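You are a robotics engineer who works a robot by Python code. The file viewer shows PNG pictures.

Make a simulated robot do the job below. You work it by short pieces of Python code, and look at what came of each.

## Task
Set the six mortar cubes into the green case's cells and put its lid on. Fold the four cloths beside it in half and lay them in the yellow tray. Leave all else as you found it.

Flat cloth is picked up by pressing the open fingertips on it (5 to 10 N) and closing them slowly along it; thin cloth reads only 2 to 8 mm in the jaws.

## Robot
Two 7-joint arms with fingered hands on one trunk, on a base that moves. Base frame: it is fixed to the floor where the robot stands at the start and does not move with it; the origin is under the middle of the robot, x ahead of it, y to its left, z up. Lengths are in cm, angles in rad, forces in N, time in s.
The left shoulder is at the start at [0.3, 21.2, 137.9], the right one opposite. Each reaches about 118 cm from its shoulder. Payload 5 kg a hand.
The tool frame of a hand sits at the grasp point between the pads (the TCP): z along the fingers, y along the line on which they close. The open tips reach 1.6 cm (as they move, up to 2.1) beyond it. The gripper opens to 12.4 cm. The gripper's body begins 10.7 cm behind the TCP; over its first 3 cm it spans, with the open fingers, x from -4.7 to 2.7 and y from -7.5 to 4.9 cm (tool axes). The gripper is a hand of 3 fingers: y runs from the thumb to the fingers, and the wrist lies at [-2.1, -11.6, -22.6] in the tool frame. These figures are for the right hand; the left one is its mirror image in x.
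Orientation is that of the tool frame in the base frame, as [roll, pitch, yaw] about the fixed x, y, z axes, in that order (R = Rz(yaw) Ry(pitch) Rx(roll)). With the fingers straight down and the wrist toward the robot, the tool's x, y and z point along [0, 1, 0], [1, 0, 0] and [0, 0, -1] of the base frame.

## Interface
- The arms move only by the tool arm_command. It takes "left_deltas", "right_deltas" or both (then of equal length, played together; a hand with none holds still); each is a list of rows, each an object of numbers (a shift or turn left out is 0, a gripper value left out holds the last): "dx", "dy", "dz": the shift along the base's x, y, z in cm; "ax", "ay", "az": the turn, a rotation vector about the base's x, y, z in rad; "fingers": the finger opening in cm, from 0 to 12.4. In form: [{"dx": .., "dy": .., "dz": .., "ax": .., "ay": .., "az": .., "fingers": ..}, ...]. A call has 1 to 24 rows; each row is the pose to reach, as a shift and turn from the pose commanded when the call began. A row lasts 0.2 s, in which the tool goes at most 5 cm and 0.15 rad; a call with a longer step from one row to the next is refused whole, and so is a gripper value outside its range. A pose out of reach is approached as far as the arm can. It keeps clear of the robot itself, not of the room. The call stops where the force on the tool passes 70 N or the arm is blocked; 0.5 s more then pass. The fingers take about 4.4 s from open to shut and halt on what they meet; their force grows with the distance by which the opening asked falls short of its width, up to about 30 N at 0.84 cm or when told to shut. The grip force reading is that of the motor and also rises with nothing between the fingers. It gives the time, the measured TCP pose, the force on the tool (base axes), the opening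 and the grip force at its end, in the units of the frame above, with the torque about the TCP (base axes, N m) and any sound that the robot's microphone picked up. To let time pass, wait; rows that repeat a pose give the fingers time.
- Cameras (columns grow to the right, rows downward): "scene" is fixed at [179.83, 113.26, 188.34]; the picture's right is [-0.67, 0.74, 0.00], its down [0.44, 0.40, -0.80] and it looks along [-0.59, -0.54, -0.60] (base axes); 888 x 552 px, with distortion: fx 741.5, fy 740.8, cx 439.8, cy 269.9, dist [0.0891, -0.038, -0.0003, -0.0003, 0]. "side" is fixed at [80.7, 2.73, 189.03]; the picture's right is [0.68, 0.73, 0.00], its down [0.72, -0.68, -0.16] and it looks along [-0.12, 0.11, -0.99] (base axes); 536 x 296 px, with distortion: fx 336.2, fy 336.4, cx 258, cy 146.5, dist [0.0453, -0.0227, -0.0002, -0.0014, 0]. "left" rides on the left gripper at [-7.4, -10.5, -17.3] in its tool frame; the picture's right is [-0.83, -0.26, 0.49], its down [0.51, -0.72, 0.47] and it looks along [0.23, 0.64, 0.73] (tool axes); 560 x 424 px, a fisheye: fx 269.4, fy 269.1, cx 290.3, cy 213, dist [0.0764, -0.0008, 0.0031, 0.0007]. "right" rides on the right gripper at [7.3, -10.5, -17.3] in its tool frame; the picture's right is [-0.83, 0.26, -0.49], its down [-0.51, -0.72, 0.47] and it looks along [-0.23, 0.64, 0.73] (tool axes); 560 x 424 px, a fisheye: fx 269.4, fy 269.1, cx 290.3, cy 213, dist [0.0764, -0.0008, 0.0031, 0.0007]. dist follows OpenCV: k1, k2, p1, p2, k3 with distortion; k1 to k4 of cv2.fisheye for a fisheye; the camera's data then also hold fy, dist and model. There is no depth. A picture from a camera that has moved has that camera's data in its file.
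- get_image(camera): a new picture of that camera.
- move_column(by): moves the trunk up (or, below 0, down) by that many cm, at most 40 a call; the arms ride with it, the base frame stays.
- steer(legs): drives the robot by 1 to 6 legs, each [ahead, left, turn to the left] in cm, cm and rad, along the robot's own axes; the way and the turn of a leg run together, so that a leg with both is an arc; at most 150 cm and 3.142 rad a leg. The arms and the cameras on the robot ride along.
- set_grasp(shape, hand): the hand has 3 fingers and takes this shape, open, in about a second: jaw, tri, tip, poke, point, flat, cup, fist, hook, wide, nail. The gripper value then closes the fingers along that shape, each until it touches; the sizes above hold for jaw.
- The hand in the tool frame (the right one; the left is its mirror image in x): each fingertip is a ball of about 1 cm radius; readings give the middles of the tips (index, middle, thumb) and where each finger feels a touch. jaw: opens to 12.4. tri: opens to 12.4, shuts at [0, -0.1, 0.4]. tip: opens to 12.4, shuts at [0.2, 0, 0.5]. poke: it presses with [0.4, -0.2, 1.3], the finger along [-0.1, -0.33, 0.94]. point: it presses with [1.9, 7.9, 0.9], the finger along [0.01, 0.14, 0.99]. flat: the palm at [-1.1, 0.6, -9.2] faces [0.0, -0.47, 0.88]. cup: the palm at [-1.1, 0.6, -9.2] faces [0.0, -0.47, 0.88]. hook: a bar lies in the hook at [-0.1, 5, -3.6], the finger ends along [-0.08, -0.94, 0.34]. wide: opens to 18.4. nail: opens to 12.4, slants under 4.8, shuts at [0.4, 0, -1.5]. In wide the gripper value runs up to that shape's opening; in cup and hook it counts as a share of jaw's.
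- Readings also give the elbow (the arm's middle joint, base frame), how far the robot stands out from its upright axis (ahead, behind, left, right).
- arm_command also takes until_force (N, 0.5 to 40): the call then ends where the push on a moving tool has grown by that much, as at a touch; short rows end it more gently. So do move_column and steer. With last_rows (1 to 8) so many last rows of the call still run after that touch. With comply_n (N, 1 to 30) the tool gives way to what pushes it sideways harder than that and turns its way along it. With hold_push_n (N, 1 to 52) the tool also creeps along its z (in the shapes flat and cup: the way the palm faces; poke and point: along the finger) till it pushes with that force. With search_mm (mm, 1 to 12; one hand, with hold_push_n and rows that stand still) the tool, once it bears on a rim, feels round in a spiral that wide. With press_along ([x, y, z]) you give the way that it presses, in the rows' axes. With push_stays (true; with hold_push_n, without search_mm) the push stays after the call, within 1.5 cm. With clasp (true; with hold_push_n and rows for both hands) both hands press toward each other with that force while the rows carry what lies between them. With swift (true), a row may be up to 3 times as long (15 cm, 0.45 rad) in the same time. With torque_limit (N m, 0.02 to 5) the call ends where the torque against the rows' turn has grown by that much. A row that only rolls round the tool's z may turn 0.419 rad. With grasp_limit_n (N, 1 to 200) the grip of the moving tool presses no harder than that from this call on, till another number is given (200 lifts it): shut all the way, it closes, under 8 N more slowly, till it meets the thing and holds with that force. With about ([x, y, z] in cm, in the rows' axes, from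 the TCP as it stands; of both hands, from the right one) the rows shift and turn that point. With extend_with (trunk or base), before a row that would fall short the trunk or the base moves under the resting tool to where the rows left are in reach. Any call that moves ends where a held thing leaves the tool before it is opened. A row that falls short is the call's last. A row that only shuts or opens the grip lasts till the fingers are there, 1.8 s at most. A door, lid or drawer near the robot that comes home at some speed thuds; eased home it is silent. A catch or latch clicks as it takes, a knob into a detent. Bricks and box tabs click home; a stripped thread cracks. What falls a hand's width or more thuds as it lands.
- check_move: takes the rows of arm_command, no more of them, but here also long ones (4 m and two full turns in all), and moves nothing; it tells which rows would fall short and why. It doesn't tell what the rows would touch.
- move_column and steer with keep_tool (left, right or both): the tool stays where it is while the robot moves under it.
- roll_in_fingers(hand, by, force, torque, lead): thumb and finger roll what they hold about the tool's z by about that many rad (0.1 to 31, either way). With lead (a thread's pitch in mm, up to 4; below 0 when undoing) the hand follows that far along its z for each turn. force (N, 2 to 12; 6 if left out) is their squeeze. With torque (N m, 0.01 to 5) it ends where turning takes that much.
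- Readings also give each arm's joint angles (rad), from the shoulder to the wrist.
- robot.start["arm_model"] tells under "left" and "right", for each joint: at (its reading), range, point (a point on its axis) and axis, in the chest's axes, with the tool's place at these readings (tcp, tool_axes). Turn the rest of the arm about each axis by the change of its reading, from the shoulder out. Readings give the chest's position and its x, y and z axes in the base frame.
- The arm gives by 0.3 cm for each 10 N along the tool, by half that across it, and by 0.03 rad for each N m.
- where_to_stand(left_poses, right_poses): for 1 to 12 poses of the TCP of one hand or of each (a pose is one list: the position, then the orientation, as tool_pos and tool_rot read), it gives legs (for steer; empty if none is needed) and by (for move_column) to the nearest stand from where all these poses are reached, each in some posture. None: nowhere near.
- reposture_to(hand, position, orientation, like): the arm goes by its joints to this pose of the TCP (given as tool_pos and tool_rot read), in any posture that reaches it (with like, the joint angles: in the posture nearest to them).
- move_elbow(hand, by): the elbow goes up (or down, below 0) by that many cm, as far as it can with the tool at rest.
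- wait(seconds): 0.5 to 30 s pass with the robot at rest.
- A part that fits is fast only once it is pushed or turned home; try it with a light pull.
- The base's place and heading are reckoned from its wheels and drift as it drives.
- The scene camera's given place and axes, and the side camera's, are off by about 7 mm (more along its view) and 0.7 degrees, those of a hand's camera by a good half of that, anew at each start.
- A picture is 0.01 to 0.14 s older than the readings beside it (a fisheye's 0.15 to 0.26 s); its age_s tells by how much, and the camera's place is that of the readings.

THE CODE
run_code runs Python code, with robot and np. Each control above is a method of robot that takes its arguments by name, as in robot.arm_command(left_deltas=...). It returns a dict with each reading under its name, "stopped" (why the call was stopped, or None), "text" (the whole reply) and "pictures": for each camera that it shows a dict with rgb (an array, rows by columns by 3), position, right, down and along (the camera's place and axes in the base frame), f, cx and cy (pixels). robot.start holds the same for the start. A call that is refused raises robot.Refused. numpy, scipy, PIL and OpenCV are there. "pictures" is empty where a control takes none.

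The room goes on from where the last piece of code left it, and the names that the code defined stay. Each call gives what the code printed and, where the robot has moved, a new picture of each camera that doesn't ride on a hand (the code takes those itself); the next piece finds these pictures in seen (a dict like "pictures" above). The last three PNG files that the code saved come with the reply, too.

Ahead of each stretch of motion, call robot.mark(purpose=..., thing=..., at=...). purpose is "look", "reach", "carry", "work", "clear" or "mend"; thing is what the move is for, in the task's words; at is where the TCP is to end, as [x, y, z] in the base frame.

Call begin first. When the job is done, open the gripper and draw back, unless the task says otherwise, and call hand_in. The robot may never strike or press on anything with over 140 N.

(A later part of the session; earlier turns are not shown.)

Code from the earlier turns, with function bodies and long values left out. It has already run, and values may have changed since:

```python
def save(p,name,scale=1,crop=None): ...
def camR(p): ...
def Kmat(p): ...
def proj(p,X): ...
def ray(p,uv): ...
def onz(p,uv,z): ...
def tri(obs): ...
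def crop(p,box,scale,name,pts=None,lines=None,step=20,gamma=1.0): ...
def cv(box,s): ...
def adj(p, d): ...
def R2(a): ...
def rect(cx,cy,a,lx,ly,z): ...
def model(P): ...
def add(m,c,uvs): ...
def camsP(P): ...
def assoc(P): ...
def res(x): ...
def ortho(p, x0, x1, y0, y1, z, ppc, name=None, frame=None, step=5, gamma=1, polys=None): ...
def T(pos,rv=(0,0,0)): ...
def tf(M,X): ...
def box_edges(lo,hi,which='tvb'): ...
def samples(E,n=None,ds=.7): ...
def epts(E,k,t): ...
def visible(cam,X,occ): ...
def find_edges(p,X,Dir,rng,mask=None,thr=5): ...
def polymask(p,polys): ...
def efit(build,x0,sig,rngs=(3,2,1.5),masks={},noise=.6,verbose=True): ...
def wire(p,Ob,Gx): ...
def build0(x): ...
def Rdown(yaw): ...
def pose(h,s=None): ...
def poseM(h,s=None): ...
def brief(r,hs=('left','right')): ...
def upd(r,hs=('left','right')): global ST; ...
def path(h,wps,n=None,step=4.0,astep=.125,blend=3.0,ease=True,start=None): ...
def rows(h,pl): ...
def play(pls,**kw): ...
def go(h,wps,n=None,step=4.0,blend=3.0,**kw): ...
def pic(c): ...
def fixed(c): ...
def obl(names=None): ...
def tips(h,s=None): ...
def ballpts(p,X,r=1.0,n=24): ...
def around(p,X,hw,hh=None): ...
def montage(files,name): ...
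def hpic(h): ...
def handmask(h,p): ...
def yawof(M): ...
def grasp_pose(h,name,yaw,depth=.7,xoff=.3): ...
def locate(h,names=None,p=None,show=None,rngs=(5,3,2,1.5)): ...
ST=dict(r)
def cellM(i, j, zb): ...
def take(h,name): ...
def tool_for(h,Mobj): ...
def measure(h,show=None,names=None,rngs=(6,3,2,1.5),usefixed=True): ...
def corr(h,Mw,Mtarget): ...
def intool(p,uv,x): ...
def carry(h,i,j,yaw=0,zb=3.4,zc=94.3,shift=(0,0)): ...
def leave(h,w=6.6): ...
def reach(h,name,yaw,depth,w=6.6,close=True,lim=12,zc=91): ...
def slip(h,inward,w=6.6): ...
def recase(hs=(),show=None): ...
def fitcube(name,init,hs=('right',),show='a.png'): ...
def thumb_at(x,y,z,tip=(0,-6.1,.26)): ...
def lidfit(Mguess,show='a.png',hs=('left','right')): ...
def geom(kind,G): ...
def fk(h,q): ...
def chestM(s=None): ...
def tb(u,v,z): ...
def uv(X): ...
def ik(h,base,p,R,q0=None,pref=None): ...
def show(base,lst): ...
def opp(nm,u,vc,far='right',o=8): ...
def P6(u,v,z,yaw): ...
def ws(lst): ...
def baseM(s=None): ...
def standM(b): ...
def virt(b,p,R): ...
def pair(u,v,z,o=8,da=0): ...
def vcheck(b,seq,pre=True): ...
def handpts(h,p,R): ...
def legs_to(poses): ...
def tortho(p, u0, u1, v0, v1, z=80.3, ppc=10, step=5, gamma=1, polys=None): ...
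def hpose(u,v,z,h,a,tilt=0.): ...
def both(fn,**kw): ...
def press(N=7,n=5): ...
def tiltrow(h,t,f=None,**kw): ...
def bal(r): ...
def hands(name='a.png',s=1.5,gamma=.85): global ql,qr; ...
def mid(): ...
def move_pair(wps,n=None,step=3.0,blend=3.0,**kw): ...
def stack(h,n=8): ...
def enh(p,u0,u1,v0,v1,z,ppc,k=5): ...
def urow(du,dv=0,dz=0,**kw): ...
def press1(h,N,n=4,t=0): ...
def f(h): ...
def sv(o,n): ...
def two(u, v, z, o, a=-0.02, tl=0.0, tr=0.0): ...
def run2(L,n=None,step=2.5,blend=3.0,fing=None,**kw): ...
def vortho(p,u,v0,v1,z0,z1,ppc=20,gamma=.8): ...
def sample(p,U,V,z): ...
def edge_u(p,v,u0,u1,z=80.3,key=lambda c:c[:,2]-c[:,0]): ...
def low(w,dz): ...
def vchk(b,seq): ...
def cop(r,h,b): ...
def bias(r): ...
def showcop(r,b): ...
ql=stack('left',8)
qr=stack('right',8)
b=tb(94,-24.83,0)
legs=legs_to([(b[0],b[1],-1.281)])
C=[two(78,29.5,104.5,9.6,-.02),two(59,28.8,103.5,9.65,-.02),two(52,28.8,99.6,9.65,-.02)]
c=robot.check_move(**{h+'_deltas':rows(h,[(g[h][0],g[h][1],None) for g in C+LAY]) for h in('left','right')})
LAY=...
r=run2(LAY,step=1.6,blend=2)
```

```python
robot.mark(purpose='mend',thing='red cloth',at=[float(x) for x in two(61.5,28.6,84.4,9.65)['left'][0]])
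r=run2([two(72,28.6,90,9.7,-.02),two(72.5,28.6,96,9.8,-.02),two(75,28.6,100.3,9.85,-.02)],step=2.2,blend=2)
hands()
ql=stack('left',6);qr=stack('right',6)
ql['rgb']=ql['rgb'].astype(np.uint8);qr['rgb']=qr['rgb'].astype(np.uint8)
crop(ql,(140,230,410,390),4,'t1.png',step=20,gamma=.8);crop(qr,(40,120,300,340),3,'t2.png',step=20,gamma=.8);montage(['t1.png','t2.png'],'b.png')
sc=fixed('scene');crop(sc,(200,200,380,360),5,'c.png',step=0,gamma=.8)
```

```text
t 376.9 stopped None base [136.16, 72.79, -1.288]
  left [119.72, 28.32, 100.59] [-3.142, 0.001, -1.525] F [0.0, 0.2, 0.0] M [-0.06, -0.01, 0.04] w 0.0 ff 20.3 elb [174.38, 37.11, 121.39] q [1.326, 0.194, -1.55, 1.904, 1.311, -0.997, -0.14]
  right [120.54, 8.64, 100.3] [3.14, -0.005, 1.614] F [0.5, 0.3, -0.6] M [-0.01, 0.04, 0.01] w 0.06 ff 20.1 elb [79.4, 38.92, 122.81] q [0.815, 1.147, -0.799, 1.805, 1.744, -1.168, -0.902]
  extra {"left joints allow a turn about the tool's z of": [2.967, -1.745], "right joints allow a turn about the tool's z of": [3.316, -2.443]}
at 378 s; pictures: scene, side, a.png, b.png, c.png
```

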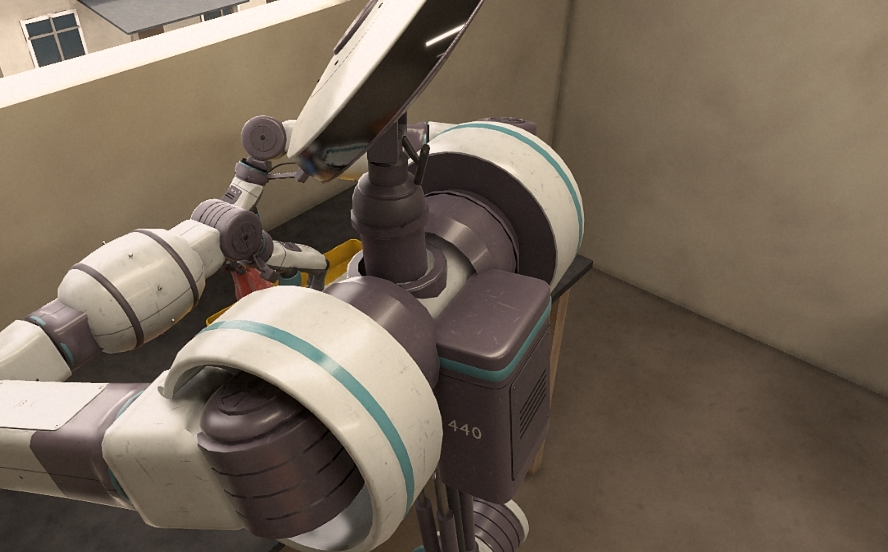

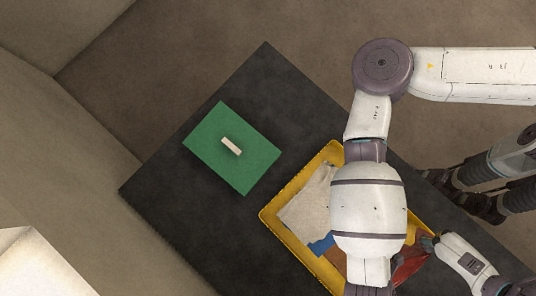

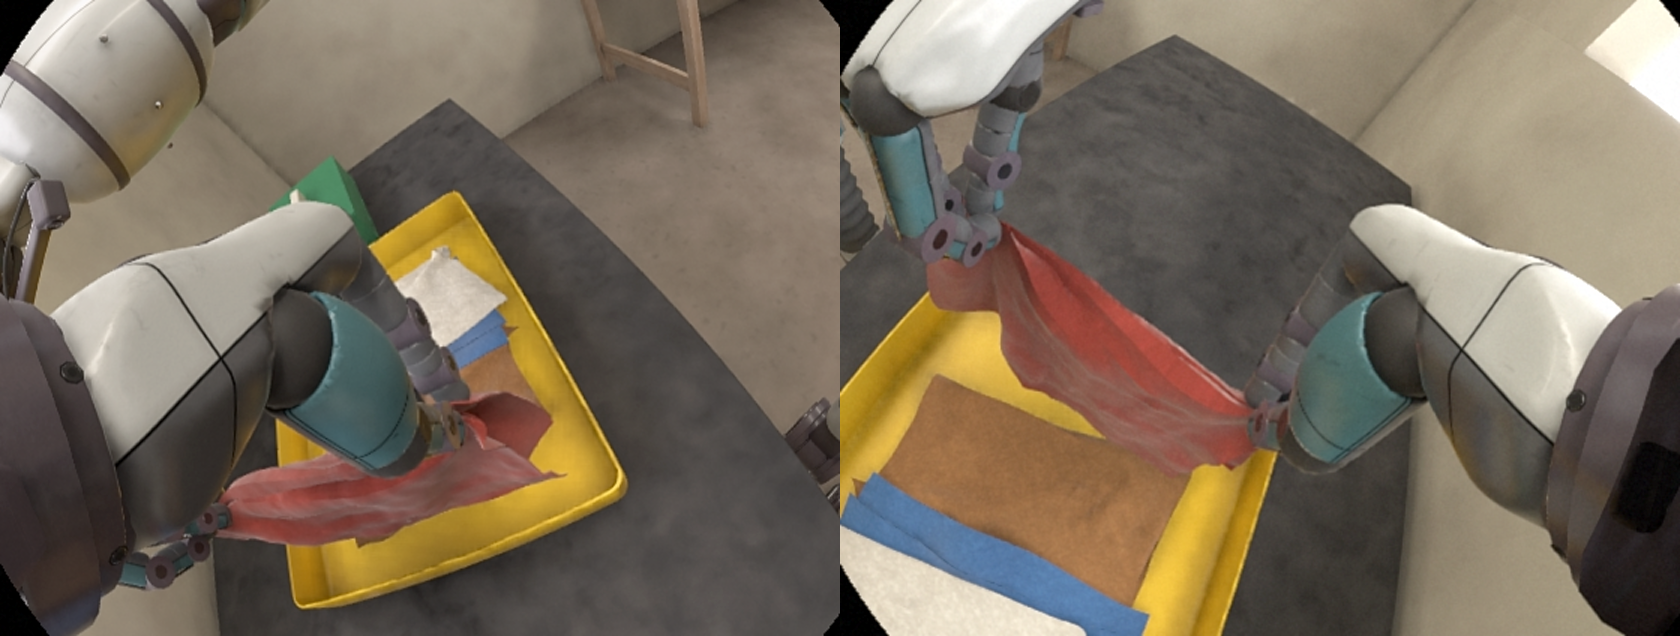

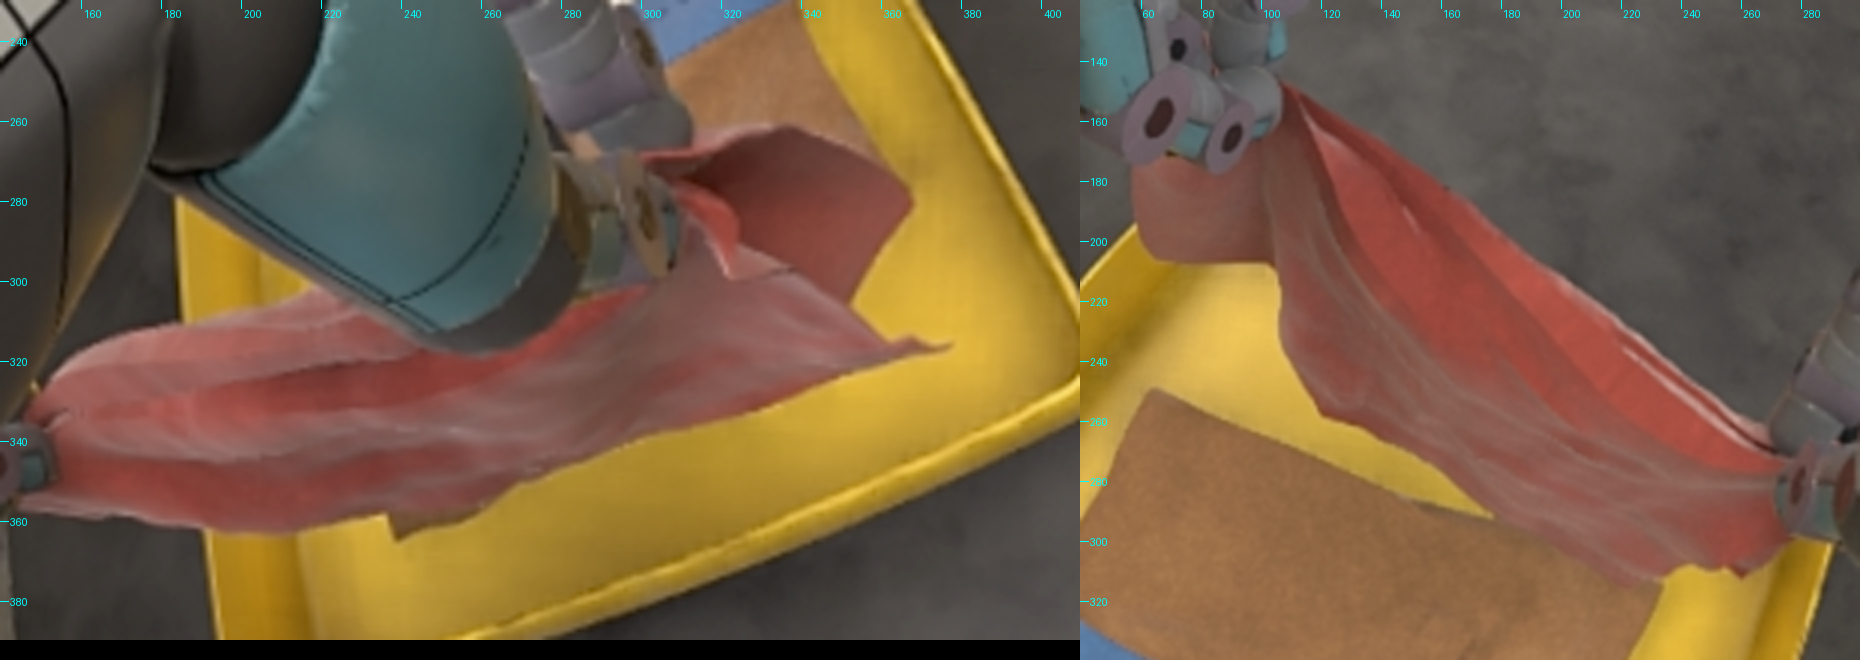

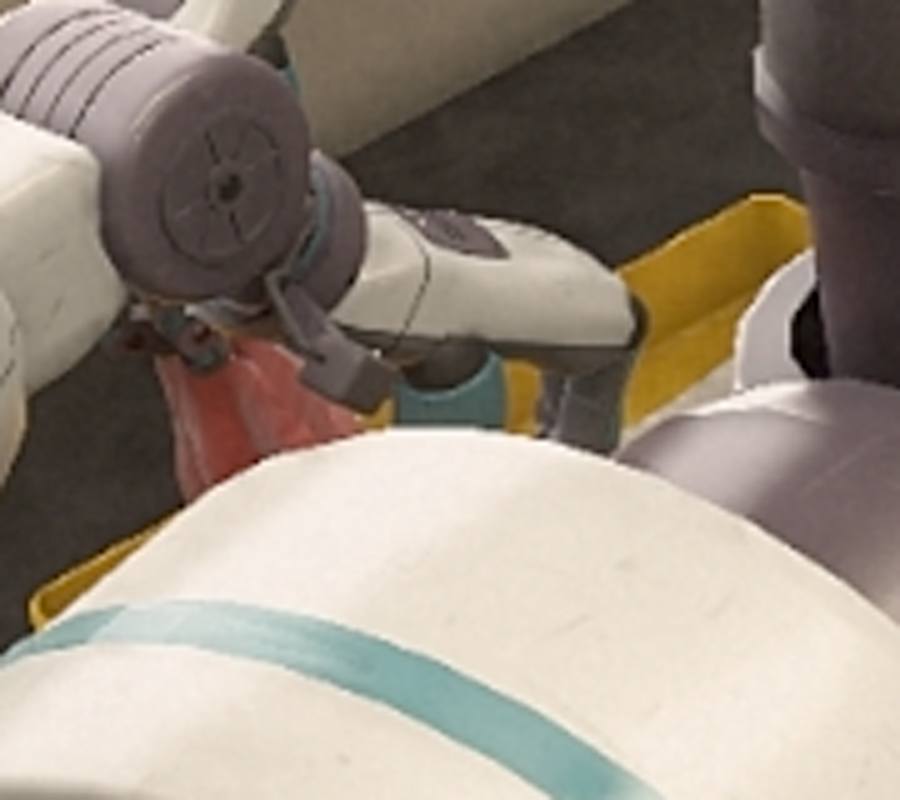

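```python
LAY=[two(74.3,28.6,97.4,10,-.02),two(72.9,28.6,94.1,10,-.02),two(69.2,28.6,90,10,-.02),two(65.2,28.6,86.8,10,-.02),two(62,28.6,84.5,10,-.02)]
r=run2(LAY,step=1.5,blend=1.5)
hands()
sv(tortho(ql,44,84,10,48,z=81.5,ppc=20,gamma=.9),'t1.png');sv(tortho(qr,44,84,10,48,z=81.5,ppc=20,gamma=.9),'t2.png');montage(['t1.png','t2.png'],'b.png')
sd=stack('side',6);sd['rgb']=sd['rgb'].astype(np.uint8);sv(tortho(sd,44,84,10,48,z=81.5,ppc=22,gamma=.8),'c.png')
print(uv(pose('left')[0]),uv(pose('right')[0]))
```

```text
t 381.4 stopped None base [136.16, 72.79, -1.288]
  left [106.67, 27.58, 84.83] [3.138, -0.002, -1.527] F [0.0, -0.4, 0.1] M [-0.09, -0.01, 0.01] w 0.0 ff 20.5 elb [160.61, 38.92, 111.08] q [1.087, -0.073, -1.637, 1.524, 1.119, -0.895, -0.237]
  right [107.53, 7.63, 84.46] [-3.133, 0.0, 1.616] F [1.2, 0.8, -0.5] M [0.06, 0.12, 0.05] w 0.06 ff 19.7 elb [77.7, 42.82, 120.6] q [0.592, 1.173, -0.799, 1.527, 1.866, -1.056, -1.342]
  extra {"left joints allow a turn about the tool's z of": [1.222, -2.269], "right joints allow a turn about the tool's z of": [0.698, -2.094]}
[[62.21 18.67 84.83]] [[61.79 38.63 84.46]]
at 381 s; pictures: scene, side, a.png, b.png, c.png
```

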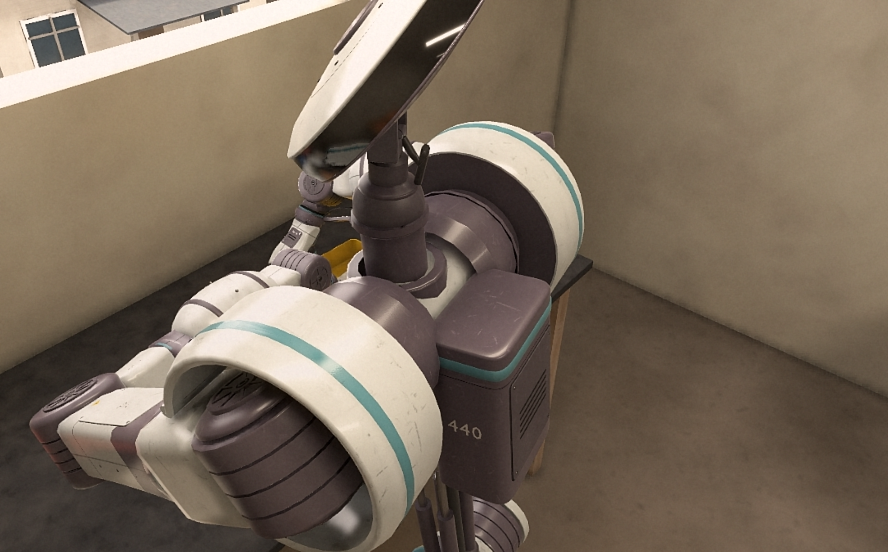

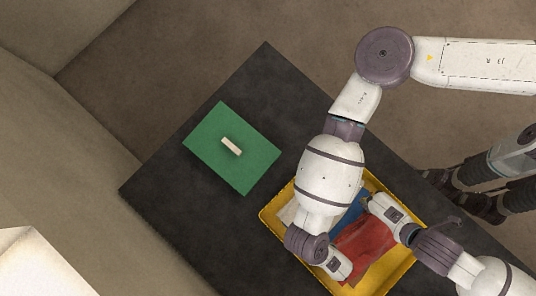

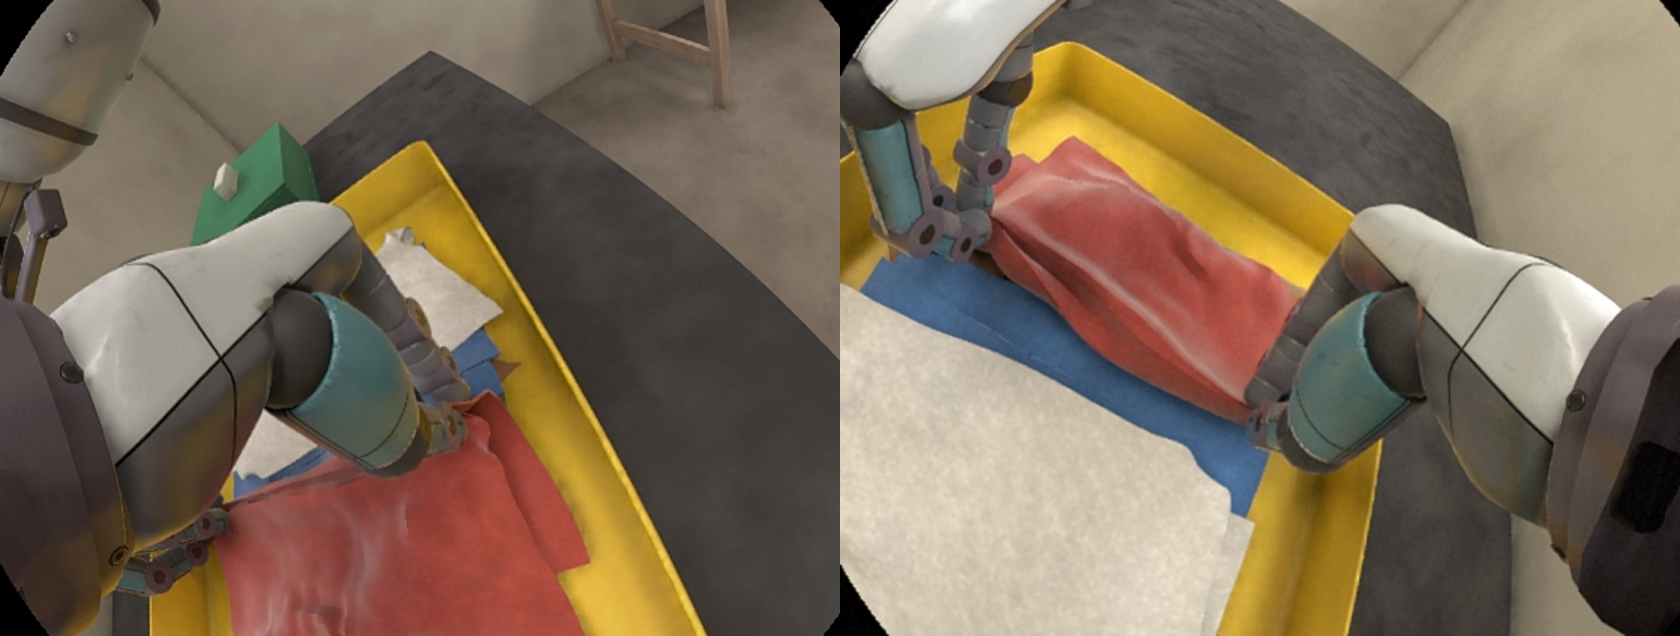

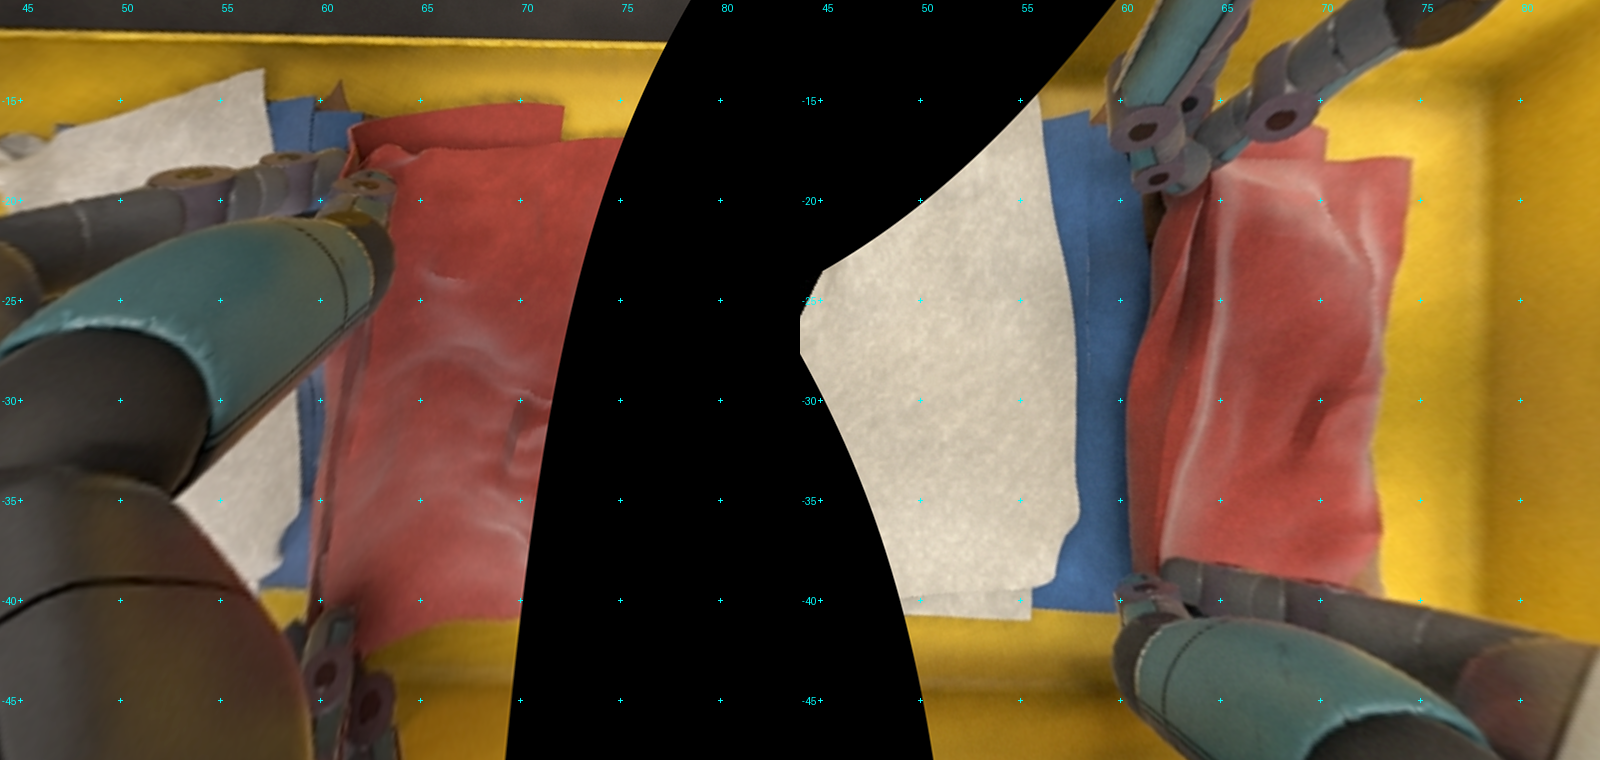

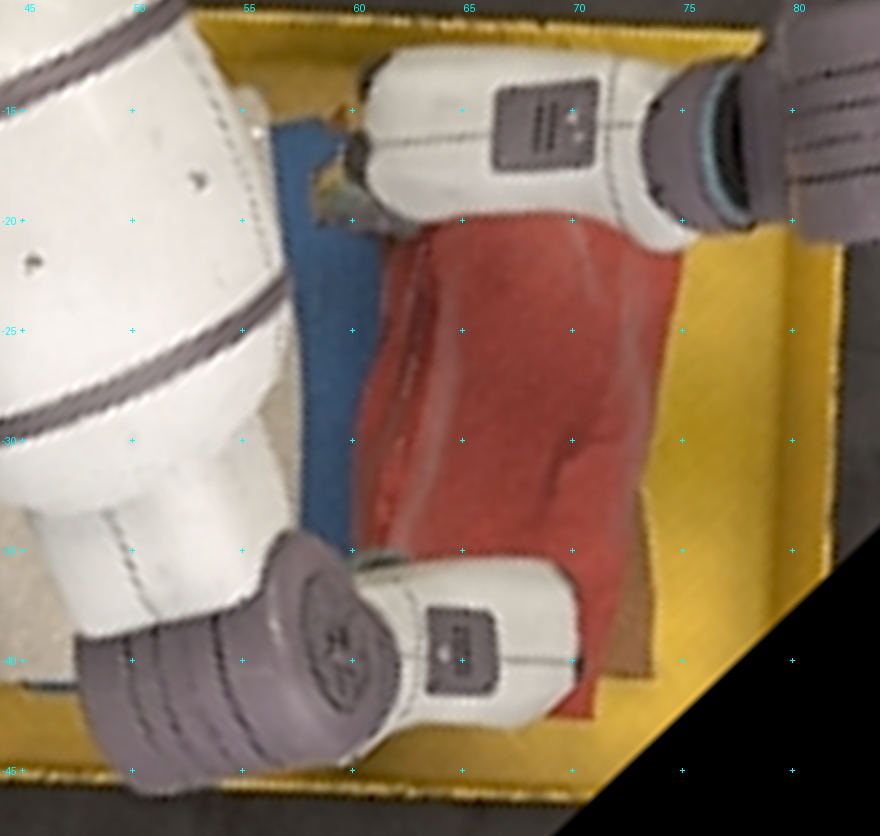

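```python
m=mid()
robot.mark(purpose='clear',thing='red cloth',at=[float(x) for x in pose('left')[0]+[0,0,10]])
r=move_pair([(m[0],m[1],m[2]-.6,0,2.2),(m[0]-1.5,m[1],m[2]+.2,0,2.5),(m[0]-2.5,m[1],m[2]+3.5,0,2.8),(m[0]+3,m[1],m[2]+10,0,3.0)],step=2.0,blend=1.2)
hands()
sv(tortho(ql,44,84,10,48,z=81.5,ppc=20,gamma=.9),'t1.png');sv(tortho(qr,44,84,10,48,z=81.5,ppc=20,gamma=.9),'t2.png');montage(['t1.png','t2.png'],'b.png')
sd=stack('side',6);sd['rgb']=sd['rgb'].astype(np.uint8);sv(tortho(sd,44,84,10,48,z=81.5,ppc=22,gamma=.8),'c.png')
print(uv(pose('left')[0]),uv(pose('right')[0]))
```

```text
t 384.8 stopped None base [136.15, 72.79, -1.288]
  left [109.58, 27.84, 94.88] [3.138, -0.002, -1.527] F [0.0, 0.4, 0.2] M [-0.07, -0.02, 0.03] w 2.91 ff 0.0 elb [164.3, 36.91, 115.39] q [1.189, -0.009, -1.553, 1.703, 1.171, -1.011, -0.148]
  right [110.51, 7.83, 94.49] [-3.14, 0.007, 1.614] F [0.5, -0.2, -0.5] M [0.04, 0.03, 0.04] w 3.01 ff 0.1 elb [76.28, 42.6, 124.39] q [0.677, 1.243, -0.773, 1.684, 1.864, -1.108, -1.173]
  extra {"left joints allow a turn about the tool's z of": [1.745, -2.269], "right joints allow a turn about the tool's z of": [3.491, -2.269]}
[[65.13 18.6  94.88]] [[64.78 38.63 94.49]]
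at 385 s; pictures: scene, side, a.png, b.png, c.png
```

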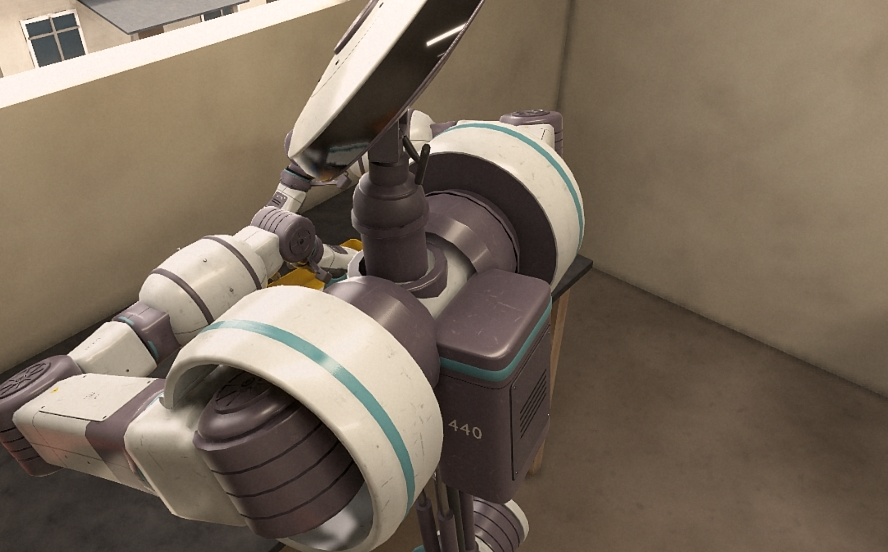

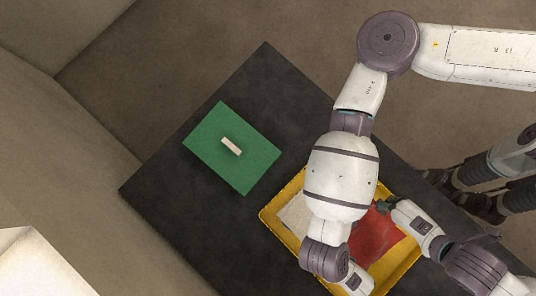

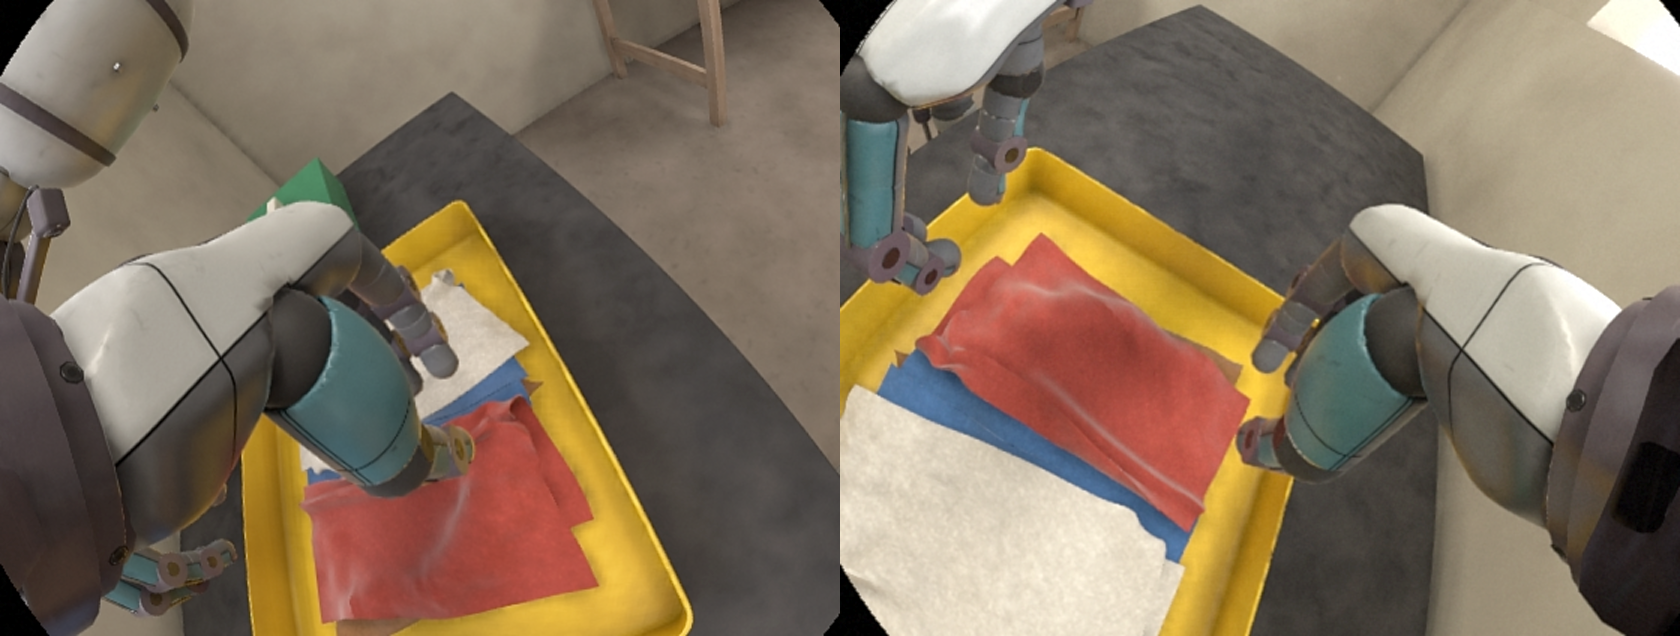

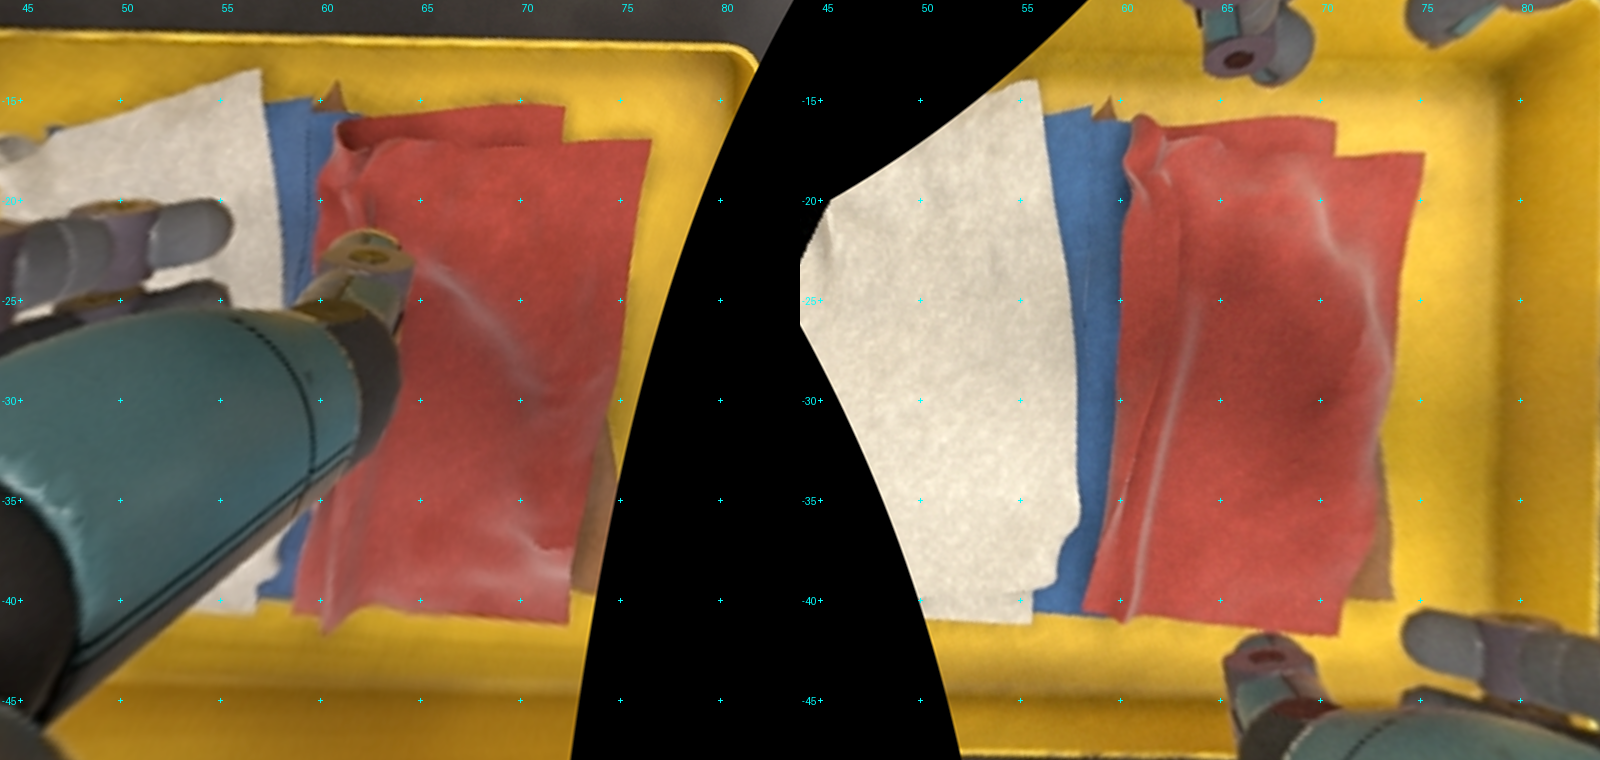

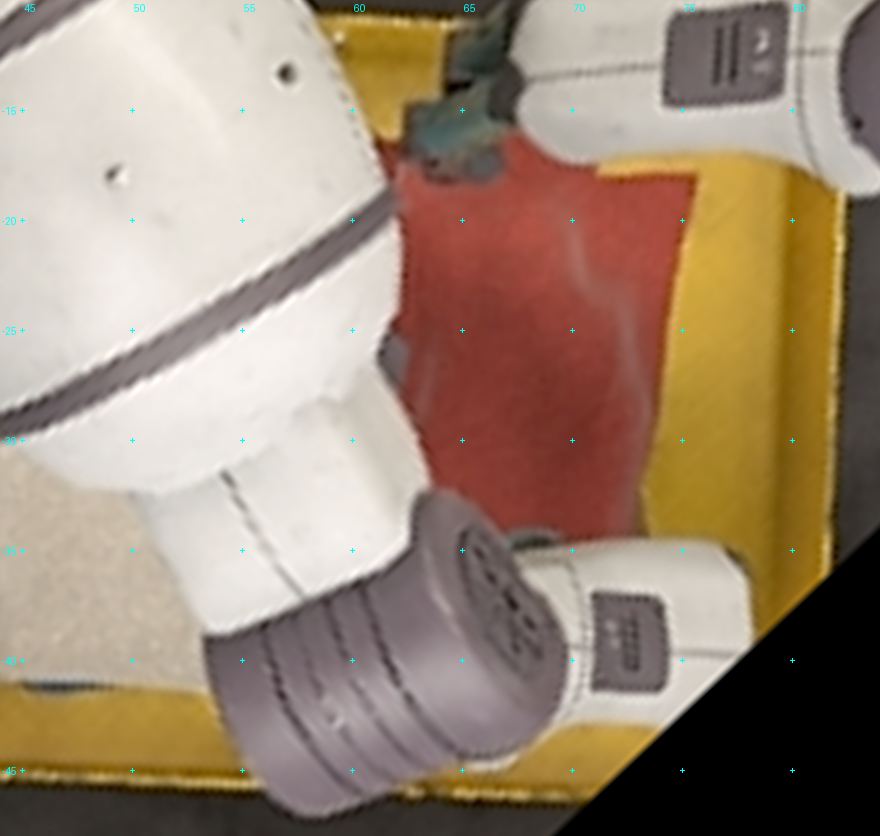

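```python
ql=stack('left',8);qr=stack('right',8)
ql['rgb']=ql['rgb'].astype(np.uint8);qr['rgb']=qr['rgb'].astype(np.uint8)
for nm,a,b in [('top',(399,390),(134.7,155.3)),('lower',(395.7,346.3),(105.3,171.7))]:
    X,e=tri([(ql,np.array(a,float)),(qr,np.array(b,float))]);print(nm,uv(X)[0].round(1),e,'left on floor',uv(onz(ql,np.array([a],float),80.7))[0].round(1))
g=hpose(73.3,17.2,87.5,'left',-.47,-.04)
robot.mark(purpose='mend',thing='red cloth',at=[float(x) for x in tb(73.3,17.2,82.2)])
r=robot.set_grasp(shape='tip',hand='left');upd(r,('left',));print(r['left_fingertips'])
r=go('left',[(g[0]+[0,0,3.5],g[1],3.6),(g[0],g[1],3.0)],step=3,blend=2);print(r['left_fingertips'],uv(tips('left')))
hands()
sv(tortho(ql,62,84,9,29,z=80.8,ppc=36,gamma=.9),'t1.png');sv(tortho(qr,62,84,9,29,z=80.8,ppc=36,gamma=.9),'t2.png');montage(['t1.png','t2.png'],'b.png')
```

```text
top [76.5 17.1 79.7] [array([ 0.5, -1. ]), array([ 0.8, -0.1])] left on floor [76.6 17.1 80.7]
lower [72.  15.5 79.3] [array([ 0.6, -1.4]), array([ 1.3, -0.1])] left on floor [72.2 15.4 80.7]
t 385.7 stopped None base [136.16, 72.79, -1.288]
  left [109.61, 27.83, 94.88] [3.138, -0.002, -1.527] F [0.2, 0.4, 0.2] M [-0.07, 0.0, 0.04] w 11.63 ff 0.0 elb [164.3, 36.91, 115.39] q [1.189, -0.009, -1.553, 1.703, 1.171, -1.009, -0.148]
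[[-0.11, 6.82, 0.44], [1.28, -0.47, -5.15], [-0.06, -7.06, 0.19]]
t 389.7 stopped None base [136.16, 72.79, -1.288]
  left [117.66, 29.73, 87.51] [3.108, 0.0, -1.976] F [-0.1, 0.0, 0.1] M [0.01, -0.03, -0.02] w 2.98 ff 0.0 elb [169.1, 39.49, 113.0] q [1.134, 0.101, -1.583, 1.63, 1.522, -1.051, -0.864]
  extra {"left joints allow a turn about the tool's z of": [2.618, -2.793]}
[[-0.12, 2.32, 0.61], [1.29, -0.48, -5.77], [-0.04, -2.39, 0.27]] [[71.28 16.06 86.98]
 [73.33 18.68 93.26]
 [75.46 18.27 87.16]]
at 390 s; pictures: scene, side, a.png, b.png
```

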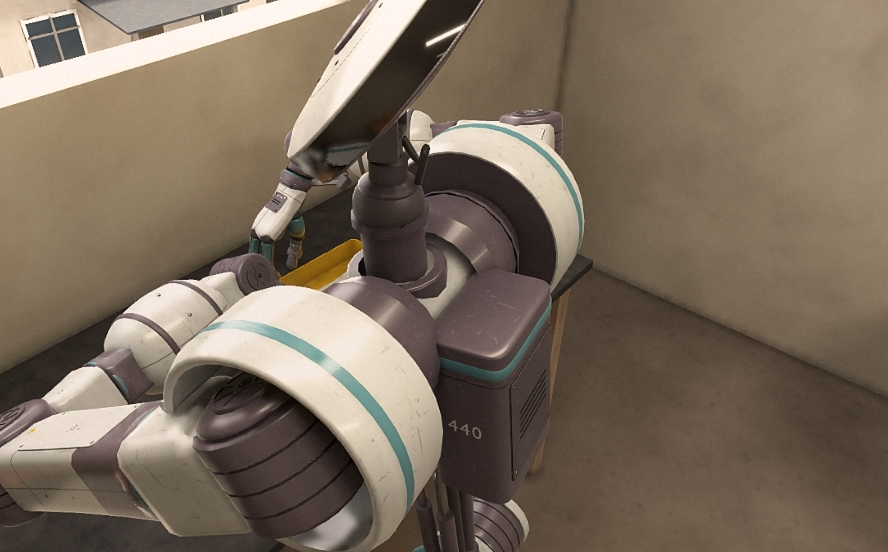

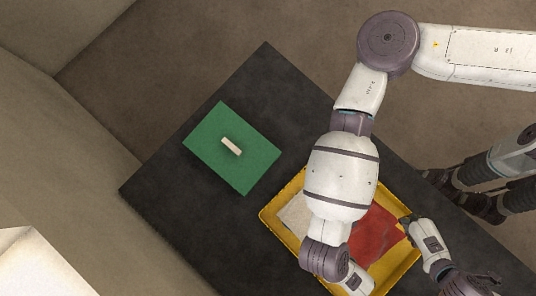

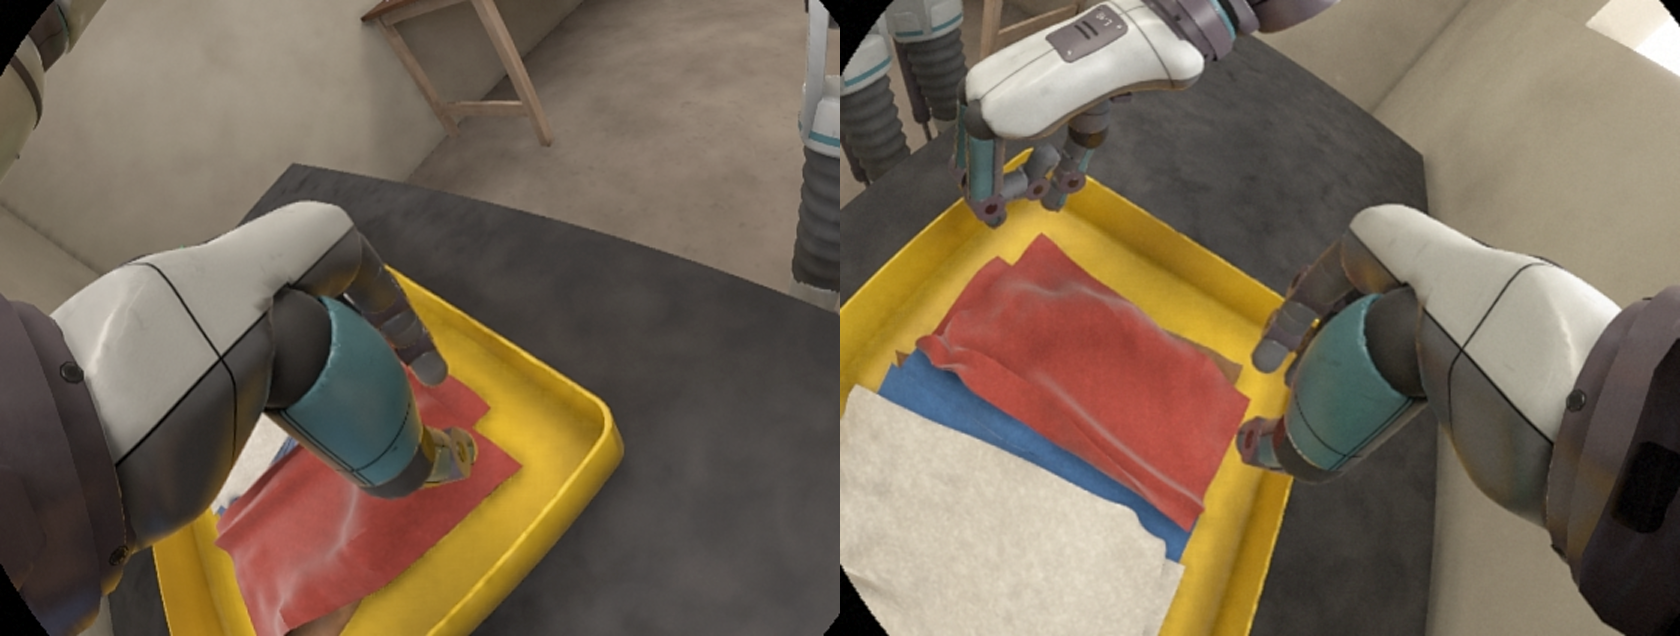

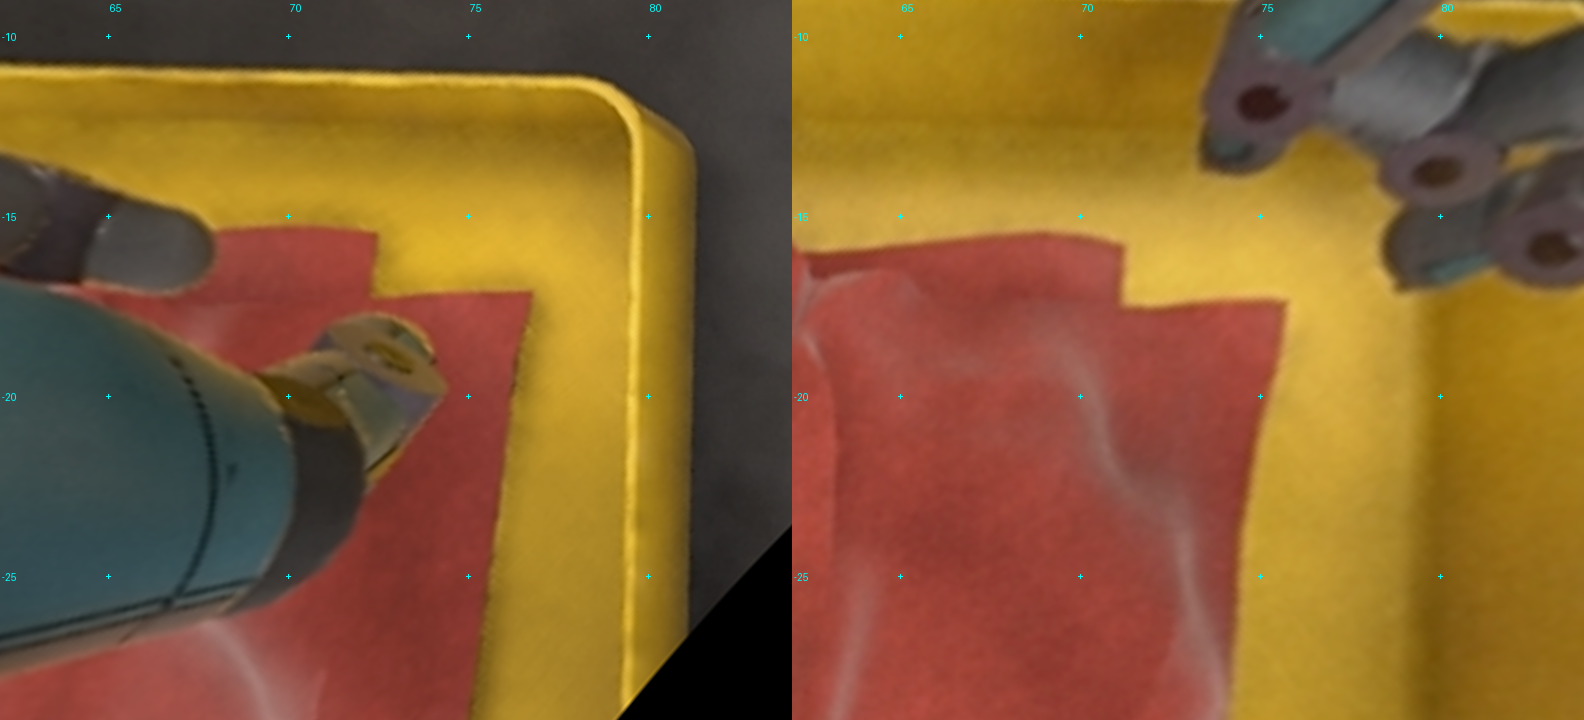

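```python
print(ST.keys() if isinstance(ST,dict) else type(ST))
hands()
```

```text
dict_keys(['stopped', 'text', 't', 'left_tool_pos', 'left_tool_rot', 'left_contact_force', 'left_moment', 'left_width', 'left_finger_force', 'left_shape', 'left_fingertips', 'left_joint angles', 'left_elbow', 'right_tool_pos', 'right_tool_rot', 'right_contact_force', 'right_moment', 'right_width', 'right_finger_force', 'right_shape', 'right_fingertips', 'right_joint angles', 'right_elbow', "left joints allow a turn about the tool's z of", 'trunk travel left (down, up)', 'robot x, y, heading', 'stands out', 'chest position', 'chest axes', 'pictures'])
at 390 s; pictures: a.png
```

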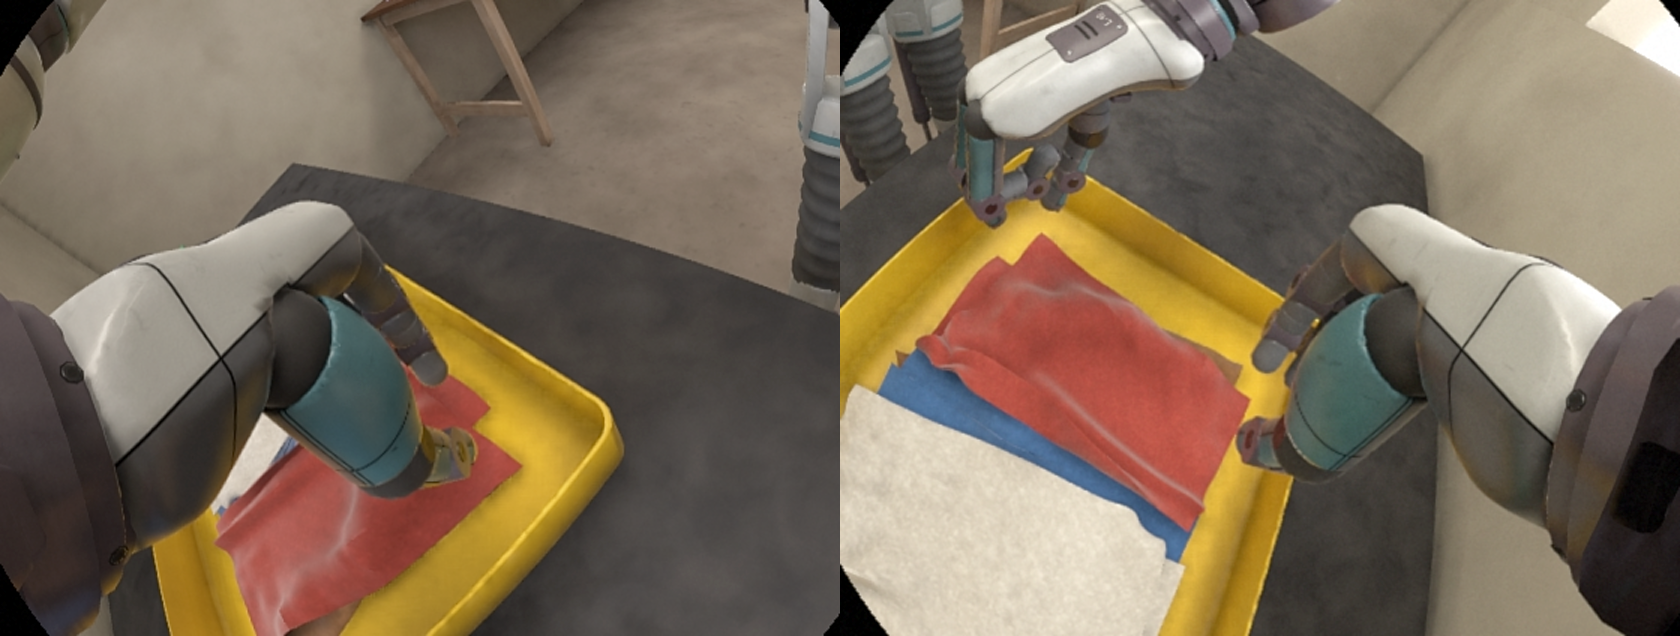

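```python
print(ST['text'])
q=stack('left',4);q['rgb']=q['rgb'].astype(np.uint8)
im=tortho(q,64,84,9,29,z=81.2,ppc=35,step=2,gamma=.85);sv(im,'t1.png')
q2=stack('right',4);q2['rgb']=q2['rgb'].astype(np.uint8)
im=tortho(q2,64,84,9,29,z=81.2,ppc=35,step=2,gamma=.85);sv(im,'t2.png')
montage(['t1.png','t2.png'],'a.png')
print([uv(t) for t in tips('left')])
```

```text
t: 389.7
left_tool_pos: [117.66, 29.73, 87.51]
left_tool_rot: [3.108, 0.0, -1.976]
left_contact_force: [-0.1, 0.0, 0.1]
left_moment: [0.01, -0.03, -0.02]
left_width: 2.98
left_finger_force: 0.0
left_shape: tip
left_fingertips: [[-0.12, 2.32, 0.61], [1.29, -0.48, -5.77], [-0.04, -2.39, 0.27]]
left_joint angles: [1.134, 0.101, -1.583, 1.63, 1.522, -1.051, -0.864]
left_elbow: [169.1, 39.49, 113.0]
right_tool_pos: [110.51, 7.83, 94.51]
right_tool_rot: [-3.14, 0.007, 1.614]
right_contact_force: [0.6, -0.4, -0.5]
right_moment: [0.07, 0.04, 0.06]
right_width: 3.01
right_finger_force: 0.1
right_shape: jaw
right_fingertips: [[0.87, 2.35, 0.43], [-1.5, 2.46, 0.45], [-0.06, -2.5, 0.33]]
right_joint angles: [0.677, 1.244, -0.773, 1.686, 1.864, -1.108, -1.173]
right_elbow: [76.28, 42.6, 124.39]
left joints allow a turn about the tool's z of: [2.618, -2.793]
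trunk travel left (down, up): [-56.5, -0.1]
robot x, y, heading: [136.16, 72.79, -1.288]
stands out: [60.0, 26.0, 30.0, 74.0]
chest position: [135.42, 74.3, 138.22]
chest axes: [[0.2809, -0.9532, -0.1119], [0.9592, 0.2826, 0.0], [0.0316, -0.1073, 0.9937]]
[array([[71.28, 16.06, 86.98]]), array([[73.33, 18.68, 93.26]]), array([[75.46, 18.27, 87.16]])]
at 390 s; pictures: a.png
```

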